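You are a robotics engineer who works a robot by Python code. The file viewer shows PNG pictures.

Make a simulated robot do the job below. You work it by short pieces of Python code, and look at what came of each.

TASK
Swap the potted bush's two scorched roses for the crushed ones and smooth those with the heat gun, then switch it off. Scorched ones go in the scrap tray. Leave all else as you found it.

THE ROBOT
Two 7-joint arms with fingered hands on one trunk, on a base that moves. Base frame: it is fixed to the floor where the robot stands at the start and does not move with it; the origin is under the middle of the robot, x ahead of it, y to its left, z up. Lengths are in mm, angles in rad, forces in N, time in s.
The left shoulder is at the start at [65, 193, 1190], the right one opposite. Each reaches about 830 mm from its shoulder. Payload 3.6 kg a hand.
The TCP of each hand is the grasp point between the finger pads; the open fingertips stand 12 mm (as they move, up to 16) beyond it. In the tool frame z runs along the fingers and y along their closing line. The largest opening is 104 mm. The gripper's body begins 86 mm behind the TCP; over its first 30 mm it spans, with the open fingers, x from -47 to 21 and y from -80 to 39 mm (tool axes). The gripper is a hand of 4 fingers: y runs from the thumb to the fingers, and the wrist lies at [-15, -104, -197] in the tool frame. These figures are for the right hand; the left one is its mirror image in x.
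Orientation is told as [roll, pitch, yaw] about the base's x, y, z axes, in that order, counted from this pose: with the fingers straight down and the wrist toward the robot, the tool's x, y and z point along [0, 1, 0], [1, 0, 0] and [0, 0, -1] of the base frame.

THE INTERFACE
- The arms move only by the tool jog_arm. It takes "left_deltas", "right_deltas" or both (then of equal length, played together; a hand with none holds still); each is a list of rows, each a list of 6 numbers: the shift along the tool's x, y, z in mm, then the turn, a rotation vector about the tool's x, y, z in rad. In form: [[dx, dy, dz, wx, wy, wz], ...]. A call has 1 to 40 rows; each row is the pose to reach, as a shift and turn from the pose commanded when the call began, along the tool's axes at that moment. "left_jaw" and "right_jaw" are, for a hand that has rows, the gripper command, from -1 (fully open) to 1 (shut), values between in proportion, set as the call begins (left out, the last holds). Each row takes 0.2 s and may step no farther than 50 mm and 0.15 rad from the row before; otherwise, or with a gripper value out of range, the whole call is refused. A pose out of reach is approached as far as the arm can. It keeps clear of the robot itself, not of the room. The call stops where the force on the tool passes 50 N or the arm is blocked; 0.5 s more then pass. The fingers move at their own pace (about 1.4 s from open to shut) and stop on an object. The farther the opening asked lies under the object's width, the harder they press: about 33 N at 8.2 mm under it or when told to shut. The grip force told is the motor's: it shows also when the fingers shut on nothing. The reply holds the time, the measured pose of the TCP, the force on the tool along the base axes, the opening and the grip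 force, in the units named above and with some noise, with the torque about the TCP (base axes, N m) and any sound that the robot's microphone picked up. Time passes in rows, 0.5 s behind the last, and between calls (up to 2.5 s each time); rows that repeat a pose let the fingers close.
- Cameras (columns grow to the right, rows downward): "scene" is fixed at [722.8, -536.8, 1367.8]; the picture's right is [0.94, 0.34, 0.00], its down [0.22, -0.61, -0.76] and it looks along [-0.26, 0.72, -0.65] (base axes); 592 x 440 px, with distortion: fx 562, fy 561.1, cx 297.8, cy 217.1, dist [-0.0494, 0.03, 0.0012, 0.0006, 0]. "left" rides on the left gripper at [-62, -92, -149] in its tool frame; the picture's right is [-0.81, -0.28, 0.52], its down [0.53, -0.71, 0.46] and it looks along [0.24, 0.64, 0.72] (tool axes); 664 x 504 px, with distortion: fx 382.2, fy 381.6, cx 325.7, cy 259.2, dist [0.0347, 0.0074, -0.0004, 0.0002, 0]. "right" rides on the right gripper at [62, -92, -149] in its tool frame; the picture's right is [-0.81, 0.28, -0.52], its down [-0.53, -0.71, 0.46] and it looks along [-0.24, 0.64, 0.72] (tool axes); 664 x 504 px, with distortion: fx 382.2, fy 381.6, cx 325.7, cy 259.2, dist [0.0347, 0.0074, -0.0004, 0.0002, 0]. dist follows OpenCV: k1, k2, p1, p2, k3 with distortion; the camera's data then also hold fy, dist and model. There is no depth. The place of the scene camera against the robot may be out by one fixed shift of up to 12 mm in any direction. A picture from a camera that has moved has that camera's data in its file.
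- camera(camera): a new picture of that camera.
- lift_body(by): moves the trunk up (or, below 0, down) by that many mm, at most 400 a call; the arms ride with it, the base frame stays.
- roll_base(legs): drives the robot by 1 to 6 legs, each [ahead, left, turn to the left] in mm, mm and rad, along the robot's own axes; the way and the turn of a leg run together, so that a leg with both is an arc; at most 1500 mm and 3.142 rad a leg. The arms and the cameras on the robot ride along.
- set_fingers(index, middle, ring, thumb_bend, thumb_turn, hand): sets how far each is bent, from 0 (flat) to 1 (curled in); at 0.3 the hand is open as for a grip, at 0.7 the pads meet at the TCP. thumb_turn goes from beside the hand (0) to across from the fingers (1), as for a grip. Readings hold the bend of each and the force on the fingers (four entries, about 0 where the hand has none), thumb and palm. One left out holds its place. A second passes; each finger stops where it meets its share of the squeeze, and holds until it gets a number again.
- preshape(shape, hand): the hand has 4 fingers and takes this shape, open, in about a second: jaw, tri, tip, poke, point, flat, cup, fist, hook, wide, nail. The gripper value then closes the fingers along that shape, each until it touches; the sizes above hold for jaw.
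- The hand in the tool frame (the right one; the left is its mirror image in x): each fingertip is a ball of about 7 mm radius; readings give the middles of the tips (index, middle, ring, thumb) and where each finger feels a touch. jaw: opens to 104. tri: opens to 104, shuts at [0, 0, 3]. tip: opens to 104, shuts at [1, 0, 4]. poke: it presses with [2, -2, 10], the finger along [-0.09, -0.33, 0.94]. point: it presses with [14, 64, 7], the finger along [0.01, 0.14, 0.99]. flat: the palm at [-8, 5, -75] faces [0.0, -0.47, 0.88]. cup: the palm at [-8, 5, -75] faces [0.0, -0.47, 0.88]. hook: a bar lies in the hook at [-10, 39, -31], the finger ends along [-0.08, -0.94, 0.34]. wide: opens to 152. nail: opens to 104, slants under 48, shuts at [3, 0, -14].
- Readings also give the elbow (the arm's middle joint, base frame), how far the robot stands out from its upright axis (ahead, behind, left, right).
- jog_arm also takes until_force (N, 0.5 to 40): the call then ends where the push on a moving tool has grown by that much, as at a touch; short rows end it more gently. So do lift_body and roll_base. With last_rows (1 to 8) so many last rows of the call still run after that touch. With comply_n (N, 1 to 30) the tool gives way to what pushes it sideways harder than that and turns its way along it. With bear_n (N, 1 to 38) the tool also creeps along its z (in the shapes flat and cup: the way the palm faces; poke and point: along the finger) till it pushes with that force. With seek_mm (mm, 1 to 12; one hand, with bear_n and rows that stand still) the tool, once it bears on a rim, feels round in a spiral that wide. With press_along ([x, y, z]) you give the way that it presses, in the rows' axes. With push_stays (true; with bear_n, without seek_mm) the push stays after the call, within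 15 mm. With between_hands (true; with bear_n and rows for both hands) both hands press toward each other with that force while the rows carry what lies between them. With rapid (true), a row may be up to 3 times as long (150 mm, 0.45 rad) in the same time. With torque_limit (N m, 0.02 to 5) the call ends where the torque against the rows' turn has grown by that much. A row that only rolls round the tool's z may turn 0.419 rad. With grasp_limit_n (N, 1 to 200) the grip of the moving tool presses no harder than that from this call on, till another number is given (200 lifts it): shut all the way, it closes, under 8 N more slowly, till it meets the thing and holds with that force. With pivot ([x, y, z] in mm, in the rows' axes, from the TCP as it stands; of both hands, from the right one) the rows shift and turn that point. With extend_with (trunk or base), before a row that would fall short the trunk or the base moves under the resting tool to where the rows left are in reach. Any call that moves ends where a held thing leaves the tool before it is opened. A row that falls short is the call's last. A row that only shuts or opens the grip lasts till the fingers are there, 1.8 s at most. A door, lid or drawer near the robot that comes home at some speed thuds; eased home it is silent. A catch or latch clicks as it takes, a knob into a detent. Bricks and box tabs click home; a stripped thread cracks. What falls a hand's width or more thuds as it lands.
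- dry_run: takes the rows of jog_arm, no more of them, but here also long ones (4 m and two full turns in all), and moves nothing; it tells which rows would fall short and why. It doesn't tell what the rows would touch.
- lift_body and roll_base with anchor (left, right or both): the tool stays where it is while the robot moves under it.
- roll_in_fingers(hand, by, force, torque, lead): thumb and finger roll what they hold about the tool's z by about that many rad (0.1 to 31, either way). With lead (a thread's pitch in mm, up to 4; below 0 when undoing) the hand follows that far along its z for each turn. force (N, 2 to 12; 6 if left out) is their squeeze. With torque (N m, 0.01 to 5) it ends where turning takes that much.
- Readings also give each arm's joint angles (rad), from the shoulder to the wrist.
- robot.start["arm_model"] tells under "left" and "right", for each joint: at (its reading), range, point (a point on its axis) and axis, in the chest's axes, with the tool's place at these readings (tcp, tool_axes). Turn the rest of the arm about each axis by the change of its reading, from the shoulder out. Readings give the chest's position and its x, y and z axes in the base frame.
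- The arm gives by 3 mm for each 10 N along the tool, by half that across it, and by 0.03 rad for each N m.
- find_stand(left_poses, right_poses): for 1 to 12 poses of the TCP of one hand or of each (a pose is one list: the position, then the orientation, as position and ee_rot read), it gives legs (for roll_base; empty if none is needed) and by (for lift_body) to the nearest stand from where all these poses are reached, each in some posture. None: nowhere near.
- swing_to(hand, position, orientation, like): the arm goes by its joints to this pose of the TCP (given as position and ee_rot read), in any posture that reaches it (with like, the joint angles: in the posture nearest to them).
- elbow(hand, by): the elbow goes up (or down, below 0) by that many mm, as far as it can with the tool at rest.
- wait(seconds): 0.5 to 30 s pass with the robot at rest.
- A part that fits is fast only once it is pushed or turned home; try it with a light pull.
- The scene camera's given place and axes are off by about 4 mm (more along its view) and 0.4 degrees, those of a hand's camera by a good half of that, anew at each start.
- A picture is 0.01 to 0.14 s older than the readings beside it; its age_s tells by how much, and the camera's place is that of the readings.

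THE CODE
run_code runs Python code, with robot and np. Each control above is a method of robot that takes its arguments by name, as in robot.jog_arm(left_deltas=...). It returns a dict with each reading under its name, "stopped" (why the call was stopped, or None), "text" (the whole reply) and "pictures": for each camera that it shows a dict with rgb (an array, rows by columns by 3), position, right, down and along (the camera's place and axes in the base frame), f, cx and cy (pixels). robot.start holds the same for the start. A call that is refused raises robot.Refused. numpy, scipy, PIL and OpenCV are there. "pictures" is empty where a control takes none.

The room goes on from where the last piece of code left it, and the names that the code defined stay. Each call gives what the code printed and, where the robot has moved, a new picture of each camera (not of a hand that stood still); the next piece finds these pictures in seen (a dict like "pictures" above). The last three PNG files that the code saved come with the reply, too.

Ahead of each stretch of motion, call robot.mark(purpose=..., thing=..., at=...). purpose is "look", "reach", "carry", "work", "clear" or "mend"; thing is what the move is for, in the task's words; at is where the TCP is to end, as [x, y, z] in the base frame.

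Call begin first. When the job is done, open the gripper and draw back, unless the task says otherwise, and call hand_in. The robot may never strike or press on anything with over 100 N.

Request:
begin()

```text
The code runs in /workdir/runs/start0.
time_s: 0.0
left_position: [458.0, 143.9, 917.1]
left_ee_rot: [0.001, 0.001, 0.0]
left_force: [-0.2, 1.0, 0.3]
left_moment: [0.01, -0.01, 0.01]
left_opening: 103.6
left_grasp_force: 0.1
left_shape: jaw
left_bend: [0.3, 0.3, 0.3, 0.3, 0.97]
left_finger forces: [0.1, 0.0, 0.1, 0.1, 0.1, 0.0]
left_fingertips: [[-6.5, 57.9, 3.1], [10.0, 58.6, 3.7], [28.3, 60.1, 0.2], [0.4, -59.1, 1.9]]
left_joint angles: [0.967, 0.665, -0.623, 2.3, 0.436, -1.744, 0.871]
left_elbow: [212.6, 370.4, 981.0]
right_position: [447.7, -184.8, 1038.8]
right_ee_rot: [0.002, 0.0, -0.002]
right_force: [-0.7, -0.4, -0.2]
right_moment: [0.0, -0.02, -0.01]
right_opening: 103.6
right_grasp_force: 0.1
right_shape: jaw
right_bend: [0.3, 0.3, 0.3, 0.3, 0.97]
right_finger forces: [0.0, 0.0, 0.0, 0.0, 0.1, 0.1]
right_fingertips: [[5.7, 58.4, 2.9], [-11.1, 59.6, 4.5], [-28.3, 58.8, 0.2], [-0.2, -59.5, 2.3]]
right_joint angles: [1.454, 0.958, -0.717, 2.367, -2.173, 1.787, -2.089]
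right_elbow: [242.6, -437.2, 1103.7]
trunk travel left (down, up): [-423.0, 114.0]
robot x, y, heading: [0.2, 1.3, 0.0]
stands out: [533.0, 260.0, 447.0, 510.0]
chest position: [47.1, 0.2, 1198.5]
chest axes: [[0.8969, 0.0, -0.4423], [0.0, 1.0, 0.0], [0.4423, 0.0, 0.8969]]
at 0 s; pictures: scene, right, left
```

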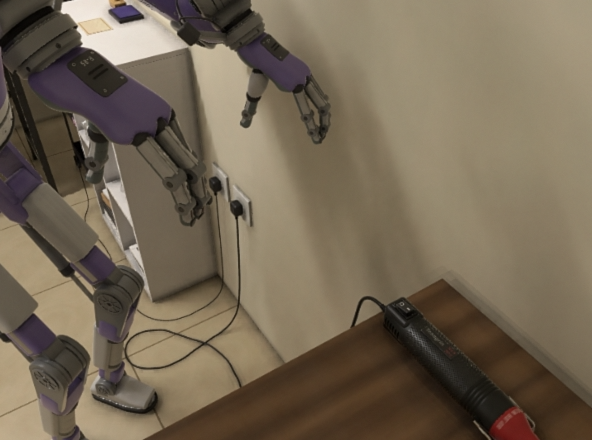

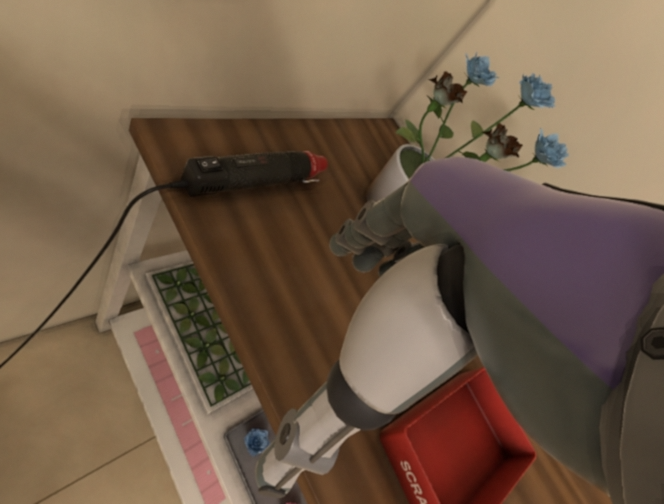

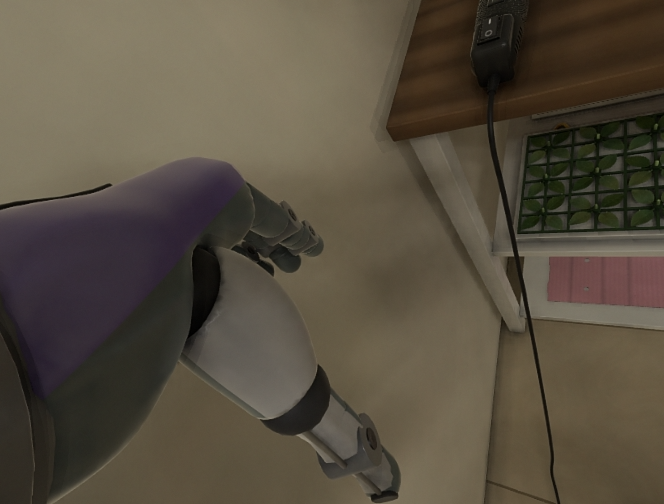

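```python
import numpy as np, cv2, json
from PIL import Image
np.set_printoptions(precision=3, suppress=True, linewidth=150)
S=robot.start
print(S.keys())
for k,p in S['pictures'].items():
    print(k,{kk:(vv if kk!='rgb' else vv.shape) for kk,vv in p.items()})
print(S['arm_model'])
def save(p,name,scale=2,crop=None):
    im=p['rgb'] if isinstance(p,dict) else p
    if crop: 
        x0,y0,x1,y1=crop; im=im[y0:y1,x0:x1]
    im=cv2.resize(np.ascontiguousarray(im),None,fx=scale,fy=scale,interpolation=cv2.INTER_CUBIC)
    Image.fromarray(im).save(name)
for k in S['pictures']: save(S['pictures'][k],f's_{k}.png',2)
```

```text
dict_keys(['stopped', 'text', 'time_s', 'left_position', 'left_ee_rot', 'left_force', 'left_moment', 'left_opening', 'left_grasp_force', 'left_shape', 'left_bend', 'left_finger forces', 'left_fingertips', 'left_joint angles', 'left_elbow', 'right_position', 'right_ee_rot', 'right_force', 'right_moment', 'right_opening', 'right_grasp_force', 'right_shape', 'right_bend', 'right_finger forces', 'right_fingertips', 'right_joint angles', 'right_elbow', 'trunk travel left (down, up)', 'robot x, y, heading', 'stands out', 'chest position', 'chest axes', 'pictures', 'arm_model'])
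scene {'position': array([ 722.8, -536.8, 1367.8]), 'right': array([0.94 , 0.342, 0.   ]), 'down': array([ 0.221, -0.608, -0.763]), 'along': array([-0.261,  0.717, -0.647]), 'f': 562.0, 'cx': 297.8, 'cy': 217.1, 'fy': 561.1, 'dist': array([-0.049,  0.03 ,  0.001,  0.001,  0.   ]), 'model': 'radial', 'age_s': 0.13, 'rgb': (440, 592, 3)}
right {'position': array([ 356.3, -123.4, 1187.3]), 'right': array([ 0.276, -0.809,  0.519]), 'down': array([-0.713, -0.534, -0.455]), 'along': array([ 0.645, -0.244, -0.724]), 'f': 382.2, 'cx': 325.7, 'cy': 259.2, 'fy': 381.6, 'dist': array([ 0.035,  0.007, -0.   ,  0.   ,  0.   ]), 'model': 'radial', 'age_s': 0.136, 'rgb': (504, 664, 3)}
left {'position': array([ 365.4,   82.9, 1066.1]), 'right': array([-0.276, -0.809, -0.518]), 'down': array([-0.714,  0.534, -0.454]), 'along': array([ 0.644,  0.244, -0.725]), 'f': 382.2, 'cx': 325.7, 'cy': 259.2, 'fy': 381.6, 'dist': array([ 0.035,  0.007, -0.   ,  0.   ,  0.   ]), 'model': 'radial', 'age_s': 0.101, 'rgb': (504, 664, 3)}
{'left': {'at': [0.96691, 0.66427, -0.62343, 2.29982, 0.43616, -1.74289, 0.87092], 'range': [[-1.15192, 2.96706], [-0.40143, 2.56563], [-2.56563, 2.56563], [0.03491, 2.51327], [-2.86234, 2.86234], [-2.00713, 2.00713], [-3.00197, 3.00197]], 'point': [[20.0, 124.6, 0.0], [20.0, 192.6, 0.0], [80.7, 250.3, -41.9], [244.3, 371.6, -126.0], [285.3, 306.6, -67.4], [311.4, 159.0, 58.7], [360.5, 159.1, 34.0]], 'axis': [[0.0, -1.0, 0.0], [0.5679, 0.0, 0.8231], [-0.648, -0.6165, 0.4471], [0.0805, -0.6392, -0.7648], [-0.1331, 0.7535, -0.6438], [-0.3443, -0.6443, -0.6829], [-0.8928, -0.0002, 0.4504]], 'slides': [False, False, False, False, False, False, False], 'tcp': [492.3, 144.1, -72.0], 'tool_axes': [[-0.0003, 1.0, -0.0002], [0.897, 0.0003, 0.442], [0.442, 0.0, -0.897]]}, 'right':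 {'at': [1.45438, 0.95766, -0.71663, 2.36649, -2.17346, 1.78652, -2.08864], 'range': [[-1.15192, 2.96706], [-0.40143, 2.56563], [-2.56563, 2.56563], [0.03491, 2.51327], [-2.86234, 2.86234], [-2.00713, 2.00713], [-3.00197, 3.00197]], 'point': [[20.0, -124.6, 0.0], [20.0, -192.6, 0.0], [73.5, -269.2, -6.3], [216.4, -436.8, -0.8], [243.5, -367.4, 60.8], [248.6, -201.1, 164.2], [297.8, -201.1, 139.5]], 'axis': [[0.0, -1.0, 0.0], [-0.1161, 0.0, -0.9932], [0.5715, -0.8179, -0.0668], [-0.5362, -0.4339, 0.7241], [0.0264, 0.8487, 0.5281], [-0.391, 0.495, -0.7759], [0.893, 0.0001, -0.45]], 'slides': [False, False, False, False, False, False, False], 'tcp': [429.6, -186.1, 33.5], 'tool_axes': [[-0.0001, 1.0, 0.0], [0.8968, 0.0001, 0.4424], [0.4424, 0.0, -0.8968]]}}
at 0 s; pictures: s_scene.png, s_right.png, s_left.png
```

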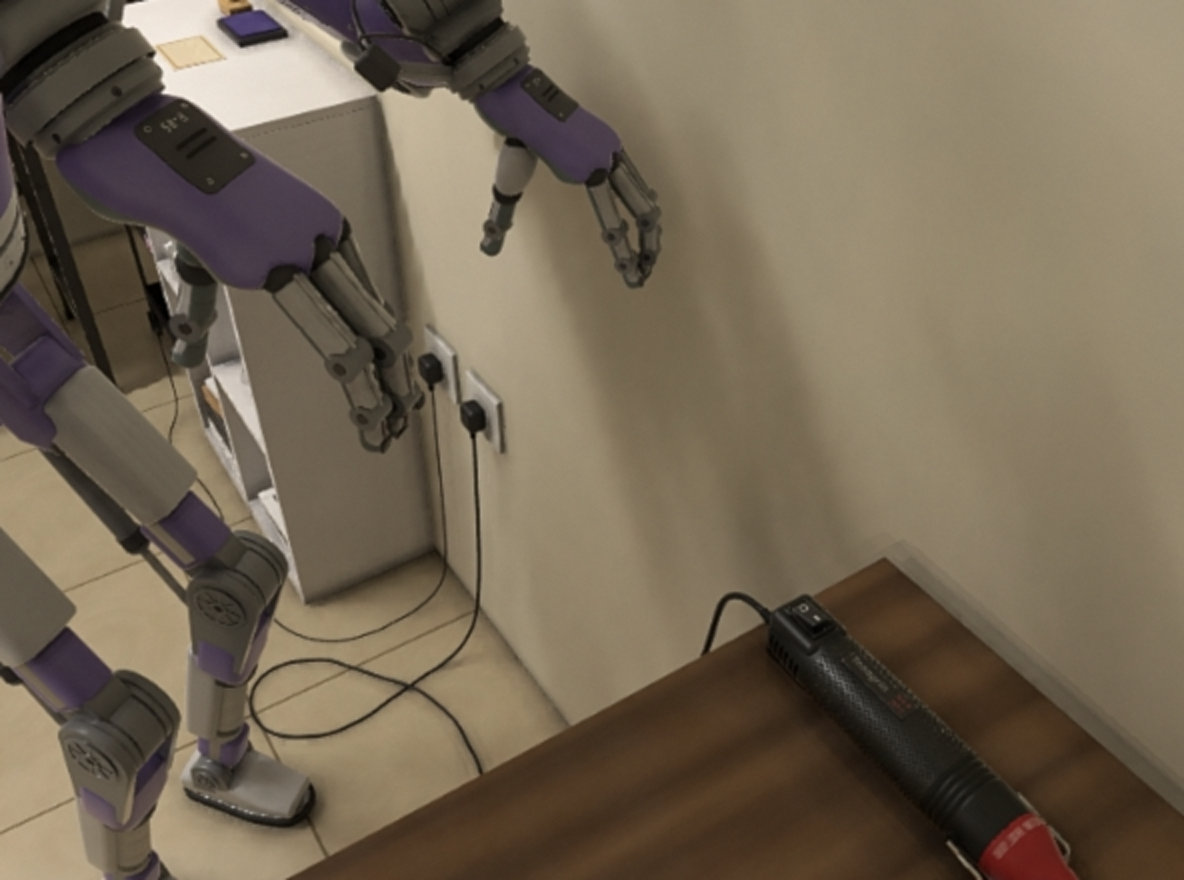

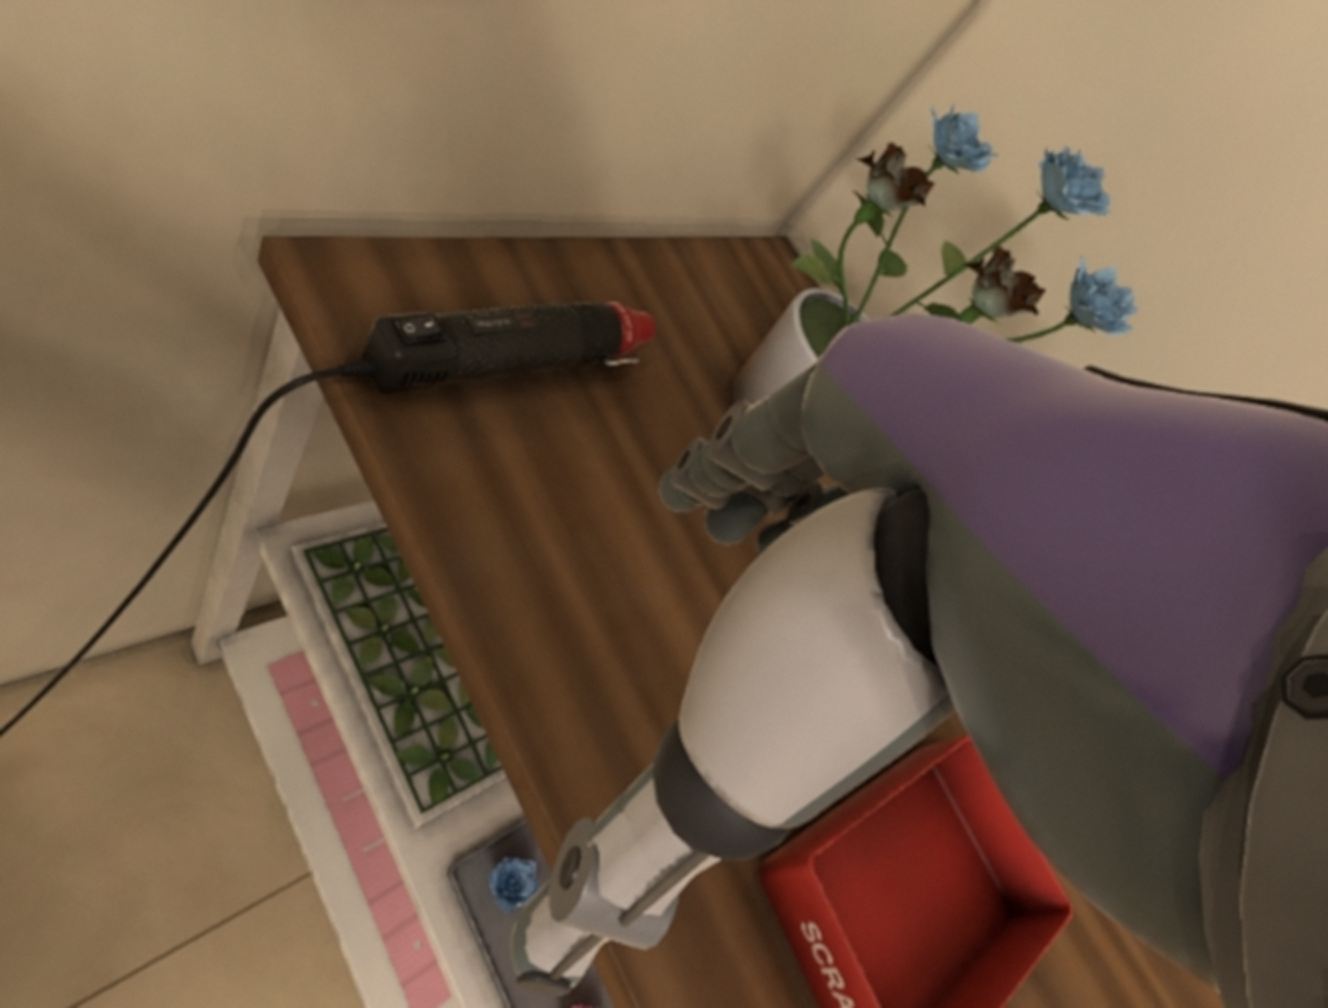

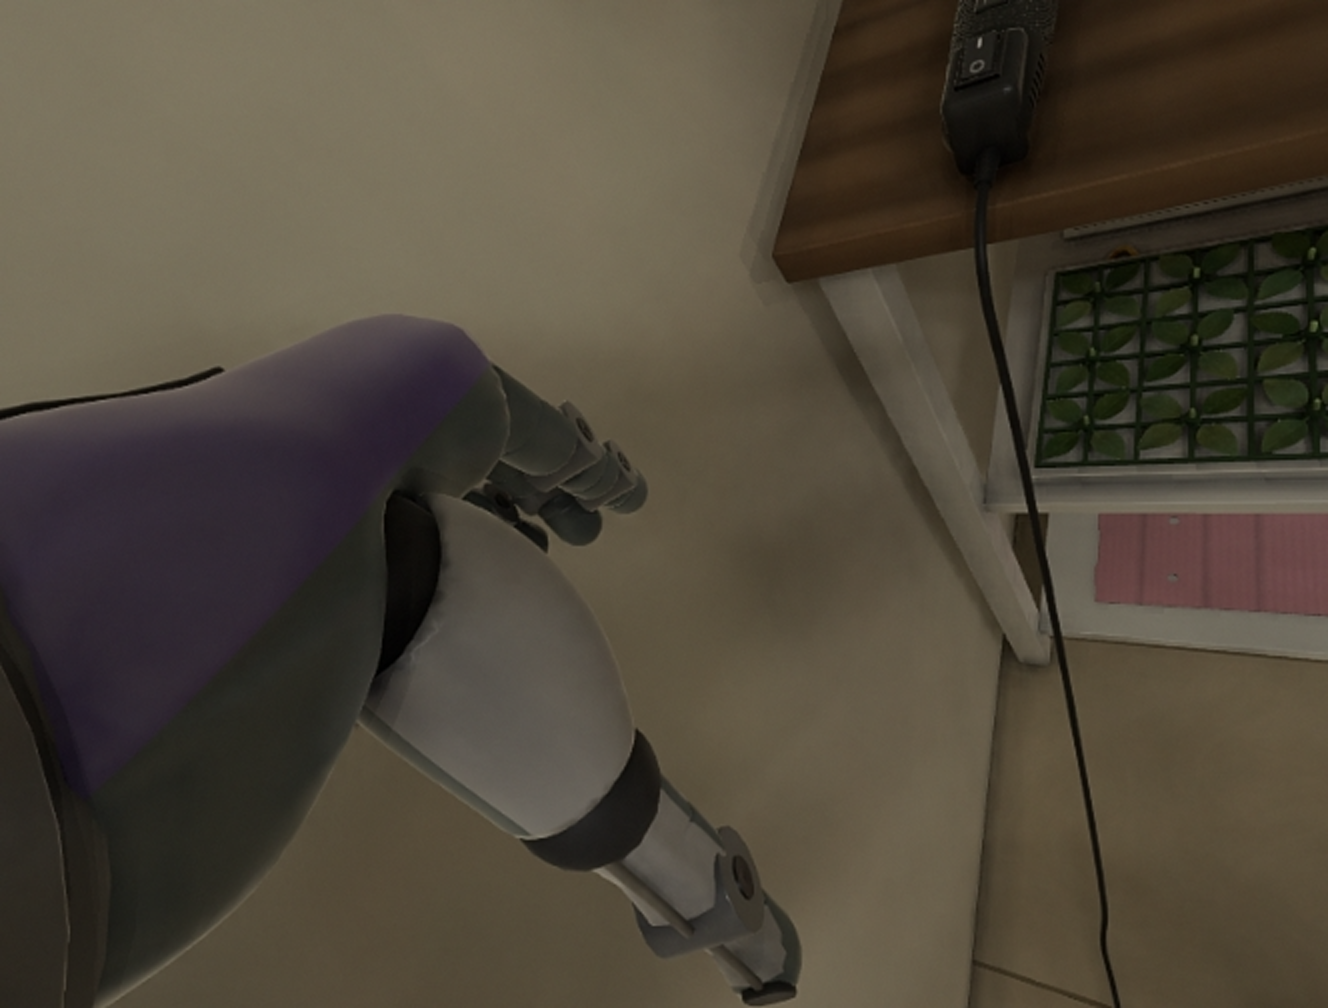

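```python
from scipy.spatial.transform import Rotation as Rot
def Kmat(p): return np.array([[p['f'],0,p['cx']],[0,p.get('fy',p['f']),p['cy']],[0,0,1.]])
def ray(p,u,v):
    n=cv2.undistortPoints(np.array([[[u,v]]],float),Kmat(p),np.array(p['dist'],float))[0,0]
    d=n[0]*np.array(p['right'])+n[1]*np.array(p['down'])+np.array(p['along'])
    return np.array(p['position'],float),d/np.linalg.norm(d)
def proj(p,X):
    X=np.atleast_2d(np.array(X,float))-p['position']
    c=np.stack([X@p['right'],X@p['down'],X@p['along']],1)
    uv,_=cv2.projectPoints(c,np.zeros(3),np.zeros(3),Kmat(p),np.array(p['dist'],float))
    return uv[:,0].squeeze()
def tri(*obs):
    A=np.zeros((3,3));b=np.zeros(3);R=[]
    for p,u,v in obs:
        o,d=ray(p,u,v);M=np.eye(3)-np.outer(d,d);A+=M;b+=M@o;R.append((o,M))
    X=np.linalg.solve(A,b)
    return X,[round(float(np.linalg.norm(M@(X-o))),1) for o,M in R]
def onz(p,u,v,z):
    o,d=ray(p,u,v);return o+d*(z-o[2])/d[2]
P0=S['pictures'];sc,r0,l0=P0['scene'],P0['right'],P0['left']
print('corner',tri((sc,443,279.5),(r0,131,119),(l0,386,129)))
print('switch O',tri((sc,402,304.5),(r0,204.5,164),(l0,489,33)))
print('switch I',tri((sc,408,309.5),(r0,215,162),(l0,490,22)))
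print('cord',tri((sc,384,307),(r0,180,184),(l0,493,80)))
print('red',tri((sc,514,408),(r0,305,152)))
print('gridcorner',tri((r0,152,274),(l0,528,135)))
print('gridcorner2',tri((r0,152,274),(l0,518,233)))
print('shelf corner',tri((r0,129,266),(l0,493,252)))
print('leg',tri((r0,98,331),(l0,510,331)))
```

```text
corner (array([730.551,  53.017, 783.524]), [1.8, 2.4, 2.3])
switch O (array([688.687, -57.57 , 833.857]), [2.1, 2.1, 1.8])
switch I (array([697.988, -64.968, 836.199]), [2.6, 2.9, 2.5])
cord (array([666.421, -44.532, 805.368]), [2.8, 3.0, 3.5])
red (array([ 831.068, -154.09 ,  827.923]), [1.9, 1.9])
gridcorner (array([610.893, -60.819, 740.706]), [30.1, 30.1])
gridcorner2 (array([735.326, -46.45 , 433.885]), [1.4, 1.4])
shelf corner (array([741.039,   0.868, 407.469]), [0.1, 0.1])
leg (array([ 774.534,   33.157, -106.248]), [11.0, 11.0])
at 0 s; pictures: none, as the robot has not moved
```

```python
zt=782
for n,(p,u,v) in dict(c0=(sc,443,279.5),front1=(sc,146,439),side=(sc,591,408),rc0=(r0,131,119),rback=(r0,393,118),rfront=(r0,300,478),lf=(l0,663,68),ls=(l0,421,0)).items():
    print(n,onz(p,u,v,zt))
for n,(u,v) in dict(potbase=(385,205),trayA=(382,435),trayB=(484,369),trayC=(535,456),trayin=(503,457),trayin2=(466,386)).items():
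    print(n,onz(r0,u,v,zt),onz(r0,u,v,zt+50))
for n,(u,v) in dict(bluerose=(257,441),tray=(225,433),shelfc=(129,266),shelff=(235,503),gridc=(211,406)).items():
    print(n,onz(r0,u,v,415),onz(r0,u,v,440))
save(r0,'a.png',5,(380,40,590,200))
save(r0,'b.png',5,(170,380,340,504))
save(sc,'c.png',5,(370,280,560,440))
```

```text
c0 [728.938  53.437 782.   ]
front1 [ 458.754 -302.137  782.   ]
side [923.986 -93.754 782.   ]
rc0 [734.131  52.223 782.   ]
rback [1186.566 -288.378  782.   ]
rfront [ 444.95  -320.156  782.   ]
lf [ 591.545 -126.949  782.   ]
ls [909.053 -76.723 782.   ]
potbase [ 907.984 -329.19   782.   ] [ 839.925 -303.802  832.   ]
trayA [ 526.353 -410.674  782.   ] [ 505.375 -375.234  832.   ]
trayB [ 707.002 -584.394  782.   ] [ 663.738 -527.523  832.   ]
trayC [ 615.634 -692.316  782.   ] [ 583.641 -622.132  832.   ]
trayin [ 585.713 -622.296  782.   ] [ 557.411 -560.749  832.   ]
trayin2 [ 658.093 -546.326  782.   ] [ 620.862 -494.151  832.   ]
bluerose [ 550.224 -387.367  415.   ] [ 543.947 -378.822  440.   ]
tray [ 538.469 -322.3    415.   ] [ 532.572 -315.862  440.   ]
shelfc [737.203  -0.366 415.   ] [724.873  -4.349 440.   ]
shelff [ 446.584 -390.518  415.   ] [ 443.661 -381.871  440.   ]
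gridc [ 569.636 -275.608  415.   ] [ 562.73  -270.681  440.   ]
at 0 s; pictures: a.png, b.png, c.png
```

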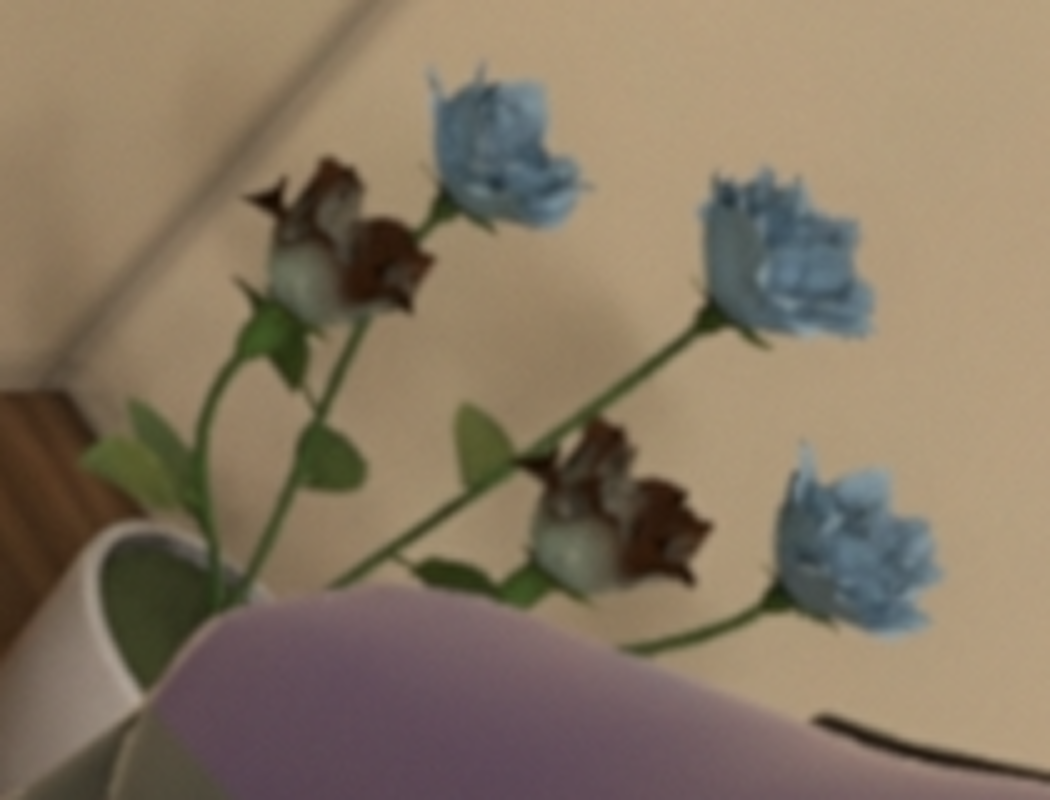

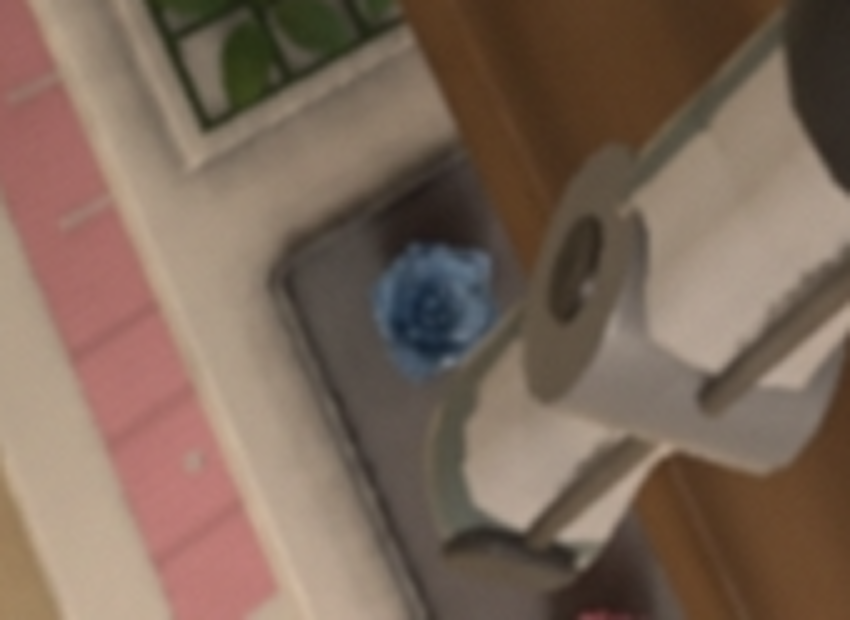

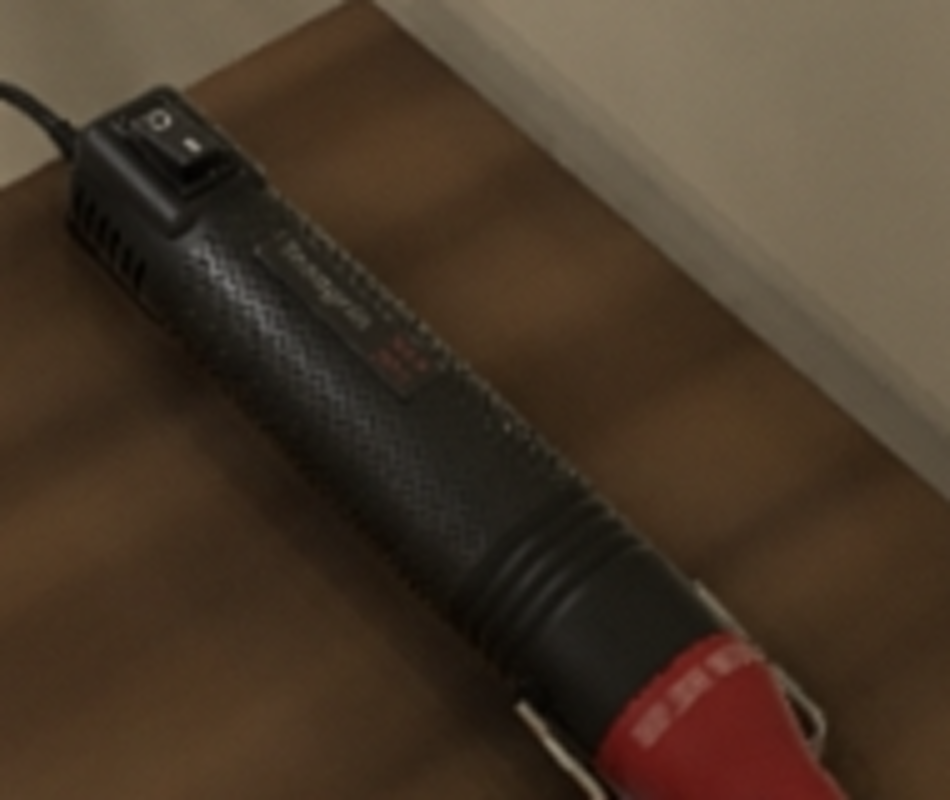

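```python
TH=-0.647; C0=np.array([731.,53.,0.])
RT=Rot.from_euler('z',TH).as_matrix()
def toT(X): return (np.array(X,float)-C0)@RT
def toB(X): return np.array(X,float)@RT.T+C0
R0=np.array([[0,1,0],[1,0,0],[0,0,-1.]]).T
last=S
def pose(h,r=None):
    r=r or last
    return np.array(r[h+'_position'],float), Rot.from_euler('xyz',r[h+'_ee_rot']).as_matrix()@R0
def show(r,full=False):
    global last
    last=r
    print('t',r['time_s'],'stopped',r['stopped'])
    if full: print(r['text']); return
    for h in('left','right'):
        if h+'_position' in r:
            print(h,'T',toT(r[h+'_position']).round(1),'rot',np.array(r[h+'_ee_rot'])-[0,0,TH],'F_T',(np.array(r[h+'_force'])@RT).round(1),'open',r[h+'_opening'],'grip',r[h+'_grasp_force'],'elb',toT(r[h+'_elbow']).round(0))
    for l in r['text'].split('\n'):
        if any(w in l.lower() for w in('sound','heard','short','click','thud','microph')): print('  >>',l)
robot.mark(purpose='reach',thing='potted bush',at=[452,-161,917])
r=robot.roll_base(legs=[[0,0,TH]]); show(r,True)
```

```text
t 2.0 stopped None
time_s: 2.0
left_position: [451.8, -159.0, 916.3]
left_ee_rot: [0.001, 0.003, -0.644]
left_force: [0.1, -0.3, 0.4]
left_moment: [0.03, 0.0, 0.02]
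left_opening: 103.6
left_grasp_force: 0.0
left_shape: jaw
left_bend: [0.3, 0.3, 0.3, 0.3, 0.97]
left_finger forces: [0.0, 0.0, 0.0, 0.0, 0.1, 0.1]
left_fingertips: [[-6.5, 57.9, 3.1], [10.0, 58.6, 3.7], [28.3, 60.1, 0.2], [0.4, -59.1, 1.9]]
left_joint angles: [0.969, 0.663, -0.625, 2.299, 0.436, -1.745, 0.871]
left_elbow: [391.2, 167.9, 977.5]
right_position: [246.5, -418.1, 1038.9]
right_ee_rot: [0.001, 0.0, -0.645]
right_force: [0.5, 0.2, 0.9]
right_moment: [0.02, -0.07, 0.0]
right_opening: 103.6
right_grasp_force: 0.0
right_shape: jaw
right_bend: [0.3, 0.3, 0.3, 0.3, 0.97]
right_finger forces: [0.0, 0.0, 0.1, 0.0, 0.0, 0.0]
right_fingertips: [[5.7, 58.4, 2.9], [-11.1, 59.6, 4.5], [-28.3, 58.8, 0.2], [-0.2, -59.5, 2.3]]
right_joint angles: [1.454, 0.958, -0.716, 2.367, -2.173, 1.784, -2.089]
right_elbow: [-70.7, -493.3, 1102.5]
trunk travel left (down, up): [-423.0, 114.0]
robot x, y, heading: [-0.4, 2.2, -0.641]
stands out: [533.0, 260.0, 447.0, 510.0]
chest position: [39.3, -28.4, 1199.6]
chest axes: [[0.7175, -0.5381, -0.4423], [0.6001, 0.7999, 0.0002], [0.3537, -0.2655, 0.8969]]
at 2 s; pictures: scene, right, left
```

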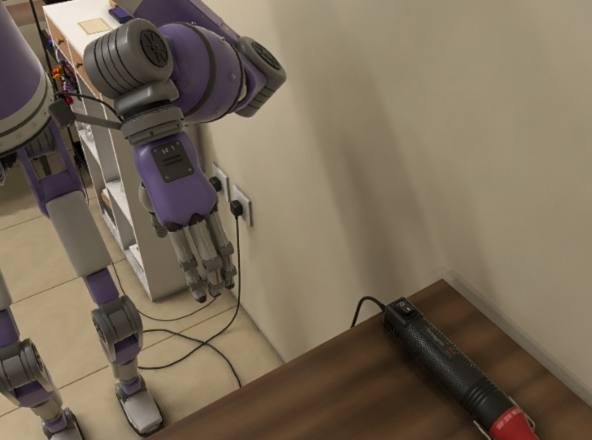

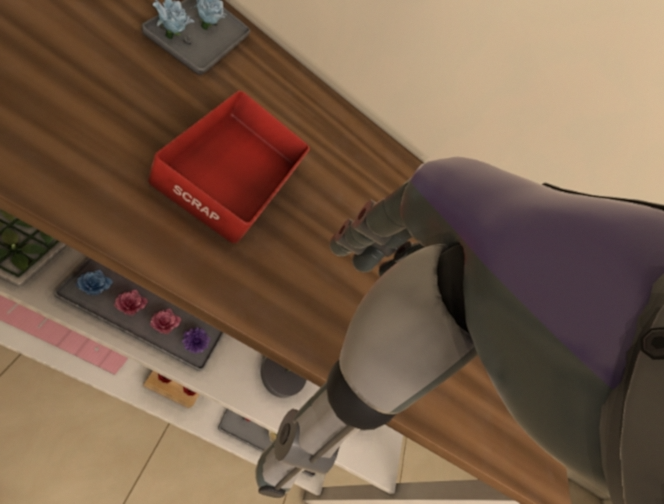

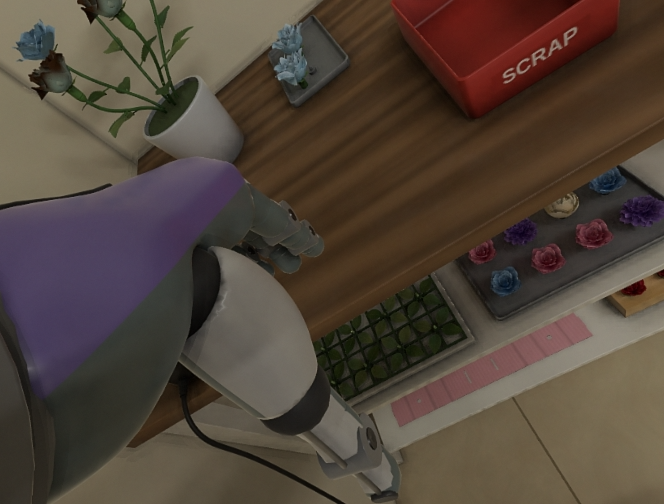

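```python
P1=dict(seen); r1,l1=P1['right'],P1['left']
save(l1,'a.png',5,(0,0,250,180))
save(l1,'b.png',8,(255,5,365,115))
save(r1,'c.png',8,(135,0,260,80))
```

```text
at 2 s; pictures: a.png, b.png, c.png
```

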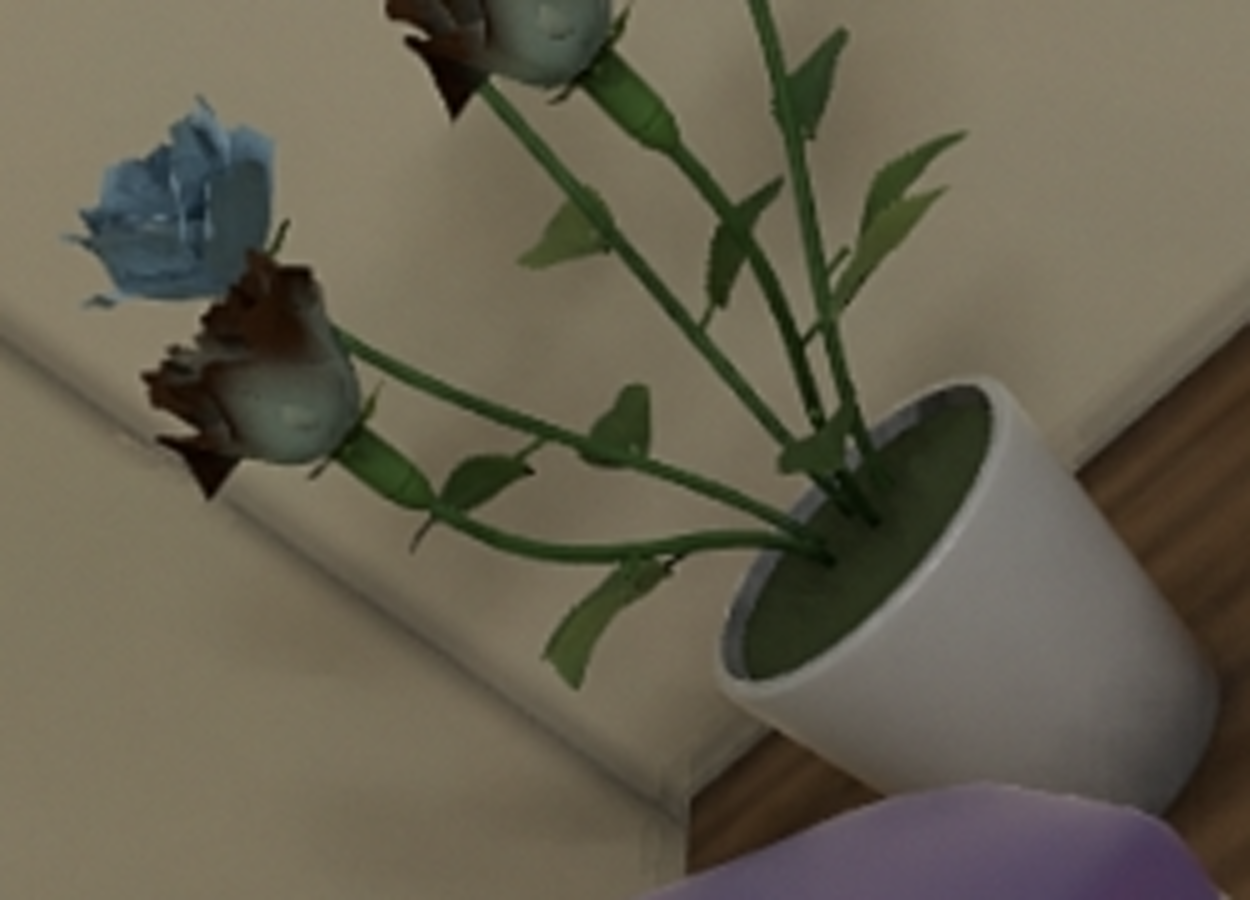

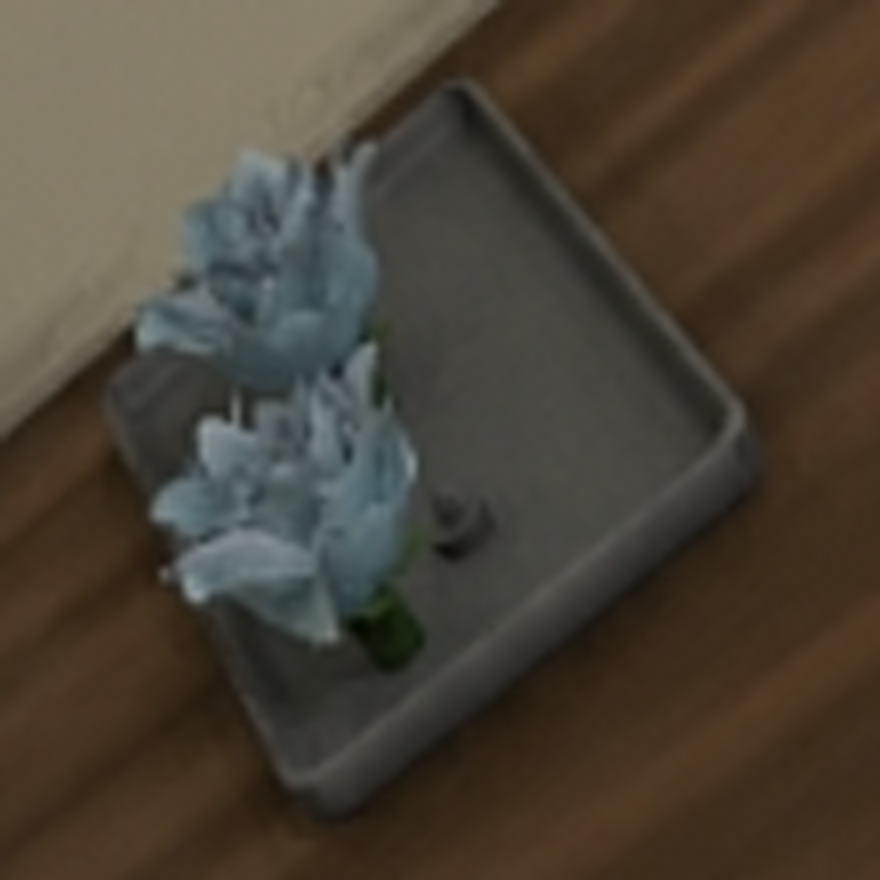

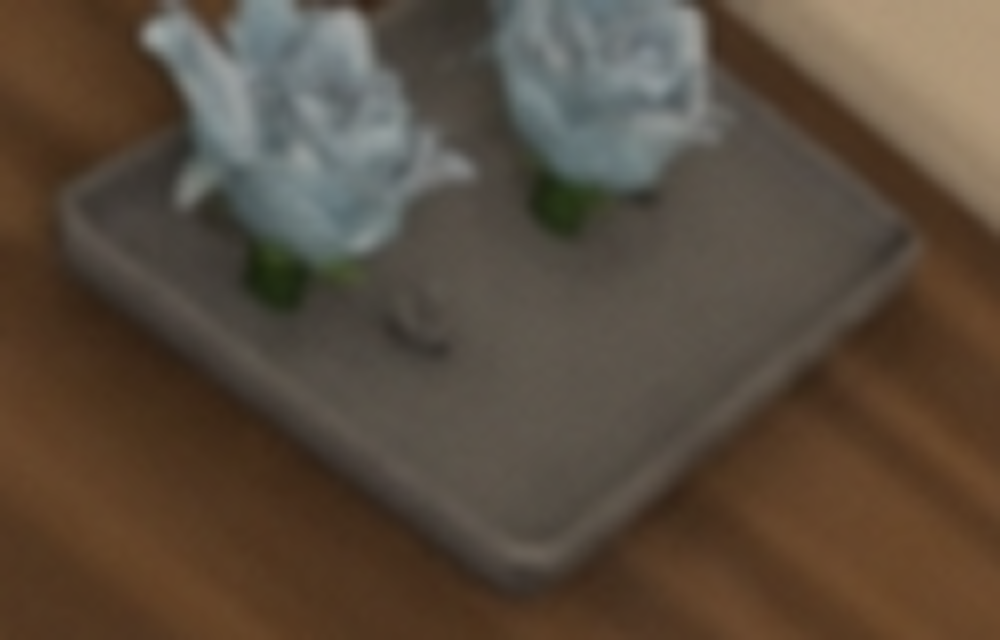

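```python
def px(crop,s,u,v): return (crop[0]+(u+.5)/s-.5, crop[1]+(v+.5)/s-.5)
def T3(name,*obs):
    X,e=tri(*obs); print(name,toT(X).round(1),e); return toT(X)
cA=(380,40); cL=(0,0); cLb=(255,5); cRb=(135,0)
# scorched A (left), B (right)
T3('A bloom base',(r0,*px(cA,5,283,310)),(l1,*px(cL,5,352,440)))
T3('A socket bottom',(r0,*px(cA,5,243,355)),(l1,*px(cL,5,432,503)))
T3('A bulb',(r0,*px(cA,5,312,275)),(l1,*px(cL,5,292,400)))
T3('A top',(r0,*px(cA,5,358,222)),(l1,*px(cL,5,205,365)))
T3('B bloom base',(r0,*px(cA,5,540,575)),(l1,*px(cL,5,595,68)))
T3('B bulb',(r0,*px(cA,5,580,540)),(l1,*px(cL,5,548,20)))
T3('blue1',(r0,*px(cA,5,495,160)),(l1,*px(cL,5,180,215)))
T3('soil',(r0,*px(cA,5,215,630)),(l1,*px(cL,5,828,555)))
T3('c1 base',(r1,*px(cRb,8,275,290)),(l1,*px(cLb,8,400,655)))
T3('c1 top',(r1,*px(cRb,8,320,90)),(l1,*px(cLb,8,270,480)))
T3('c2 base',(r1,*px(cRb,8,560,215)),(l1,*px(cLb,8,385,385)))
T3('c2 top',(r1,*px(cRb,8,620,40)),(l1,*px(cLb,8,250,240)))
T3('peg',(r1,*px(cRb,8,418,325)),(l1,*px(cLb,8,462,527)))
T3('tray FL',(r1,*px(cRb,8,62,205)),(l1,*px(cLb,8,300,785)))
T3('tray FR',(r1,*px(cRb,8,530,560)),(l1,*px(cLb,8,742,415)))
T3('tray BR',(r1,*px(cRb,8,920,238)),(l1,*px(cLb,8,458,80)))
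T3('scrap FL',(r1,154,157),(l1,463,81))
T3('scrap FLb',(r1,152,182),(l1,473,117))
for n,(u,v) in dict(FL=(154,157),FR=(249,226),BR=(307,147),BL=(241,91)).items(): print(n,toT(onz(r1,u,v,845)))
print(toT(onz(l1,*px(cL,5,690,800),782)))
for u,v in [(131,119),(393,118)]: print(toT(onz(r0,u,v,782)))
for u,v in [(0,207),(330,385),(565,500),(420,160)]: print(toT(onz(r1,u,v,782)))
```

```text
A bloom base [ 316.6 -154.7  982.7] [2.3, 2.3]
A socket bottom [ 325.2 -151.1  963. ] [1.6, 1.6]
A bulb [ 313.6 -155.   995.1] [2.2, 2.2]
A top [ 318.8 -149.1 1009. ] [0.3, 0.3]
B bloom base [ 316.4 -257.2  997.9] [2.1, 2.1]
B bulb [ 326.6 -254.3 1006.8] [2.2, 2.2]
blue1 [ 399.2 -134.8 1020.7] [2.0, 2.0]
soil [ 377.4 -189.6  882.6] [1.1, 1.1]
c1 base [ 376.8 -368.3  781.5] [1.3, 1.3]
c1 top [ 378.9 -367.1  820.9] [0.9, 0.9]
c2 base [ 441.2 -392.   793.2] [1.3, 1.3]
c2 top [ 462.2 -385.8  820.9] [1.9, 1.9]
peg [ 389.5 -390.3  786.6] [1.4, 1.4]
tray FL [ 345.6 -342.4  790.2] [1.3, 1.3]
tray FR [ 338.7 -439.5  795. ] [1.5, 1.5]
tray BR [ 530.4 -437.4  791.7] [2.1, 2.1]
scrap FL [ 108.9 -494.8  829.9] [0.2, 0.2]
scrap FLb [ 118.9 -497.1  777.6] [0.6, 0.6]
FL [  96.225 -499.463  845.   ]
FR [  87.311 -620.715  845.   ]
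BR [ 271.54  -631.667  845.   ]
BL [ 284.29  -515.379  845.   ]
[582.4    6.54 782.  ]
[  2.966   1.267 782.   ]
[569.275   2.229 782.   ]
[  -6.442 -420.603  782.   ]
[  -2.031 -805.355  782.   ]
[   26.426 -1230.234   782.   ]
[ 563.629 -861.902  782.   ]
at 2 s; pictures: none, as the robot has not moved
```

```python
s1=P1['scene']
save(s1,'a.png',3,(0,0,300,440))
def camInRobot(p,x,y,h):
    R=Rot.from_euler('z',h).as_matrix(); q=dict(p)
    q['position']=(np.array(p['position'])-[x,y,0])@R
    for k in('right','down','along'): q[k]=np.array(p[k])@R
    return q
a=camInRobot(sc,0.2,1.3,0); b=camInRobot(s1,-0.4,2.2,-0.641)
print('toe',onz(a,157,400,10),onz(b,155,430,10))
print('knee L',tri((a,135,280),(b,122,318)))
print('knee R',tri((a,80,355),(b,32,362)))
print('toT scene cam',toT(sc['position']))
print('robot T',toT([-0.4,2.2,0]))
def RfromT(roll,pitch,yaw): return RT@Rot.from_euler('xyz',[roll,pitch,yaw]).as_matrix()@R0
def rpy(R): return Rot.from_matrix(R@R0.T).as_euler('xyz')
def P6(pT,R): return list(toB(pT))+list(rpy(R))
poses=[P6([317,-154,1000],RfromT(0,0,1.4)),P6([317,-154,1070],RfromT(0,0,1.4)),P6([320,-256,1012],RfromT(0,0,1.4)),P6([377,-368,812],RfromT(0,0,1.0)),P6([445,-390,812],RfromT(0,0,0.3)),P6([200,-560,870],RfromT(0,0,0.5))]
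for k in('right_poses','left_poses'):
    f=robot.find_stand(**{k:poses}); print(k,f)
print(robot.dry_run(right_deltas=[[0,50,0,0,0,0]]))
```

```text
toe [ 79.005 114.223  10.   ] [75.395 99.612 10.   ]
knee L (array([130.976,  99.271, 517.615]), [0.7, 0.7])
knee R (array([111.162, -77.957, 481.948]), [3.2, 3.2])
toT scene cam [ 348.986 -475.542 1367.8  ]
robot T [-552.959 -481.418    0.   ]
right_poses {'stopped': None, 'text': 'legs: [[300.0, 150.0, 0.0], [0.0, 0.0, 0.524]]\nby: 0.0', 'legs': [[300.0, 150.0, 0.0], [0.0, 0.0, 0.524]], 'by': 0.0, 'pictures': {}}
left_poses {'stopped': None, 'text': 'legs: [[300.0, 0.0, 0.0], [0.0, 0.0, -0.262]]\nby: -100.0', 'legs': [[300.0, 0.0, 0.0], [0.0, 0.0, -0.262]], 'by': -100.0, 'pictures': {}}
{'stopped': None, 'text': 'every row is in reach\nright fingertips at the last pose, as now bent (base frame): [[336.0, -477.0, 1036.0], [327.0, -492.0, 1035.0], [317.0, -505.0, 1039.0], [239.0, -412.0, 1037.0]]', 'every row is in reach': '', 'right fingertips at the last pose, as now bent (base frame)': [[336.0, -477.0, 1036.0], [327.0, -492.0, 1035.0], [317.0, -505.0, 1039.0], [239.0, -412.0, 1037.0]], 'pictures': {}}
at 2 s; pictures: scene, a.png
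```

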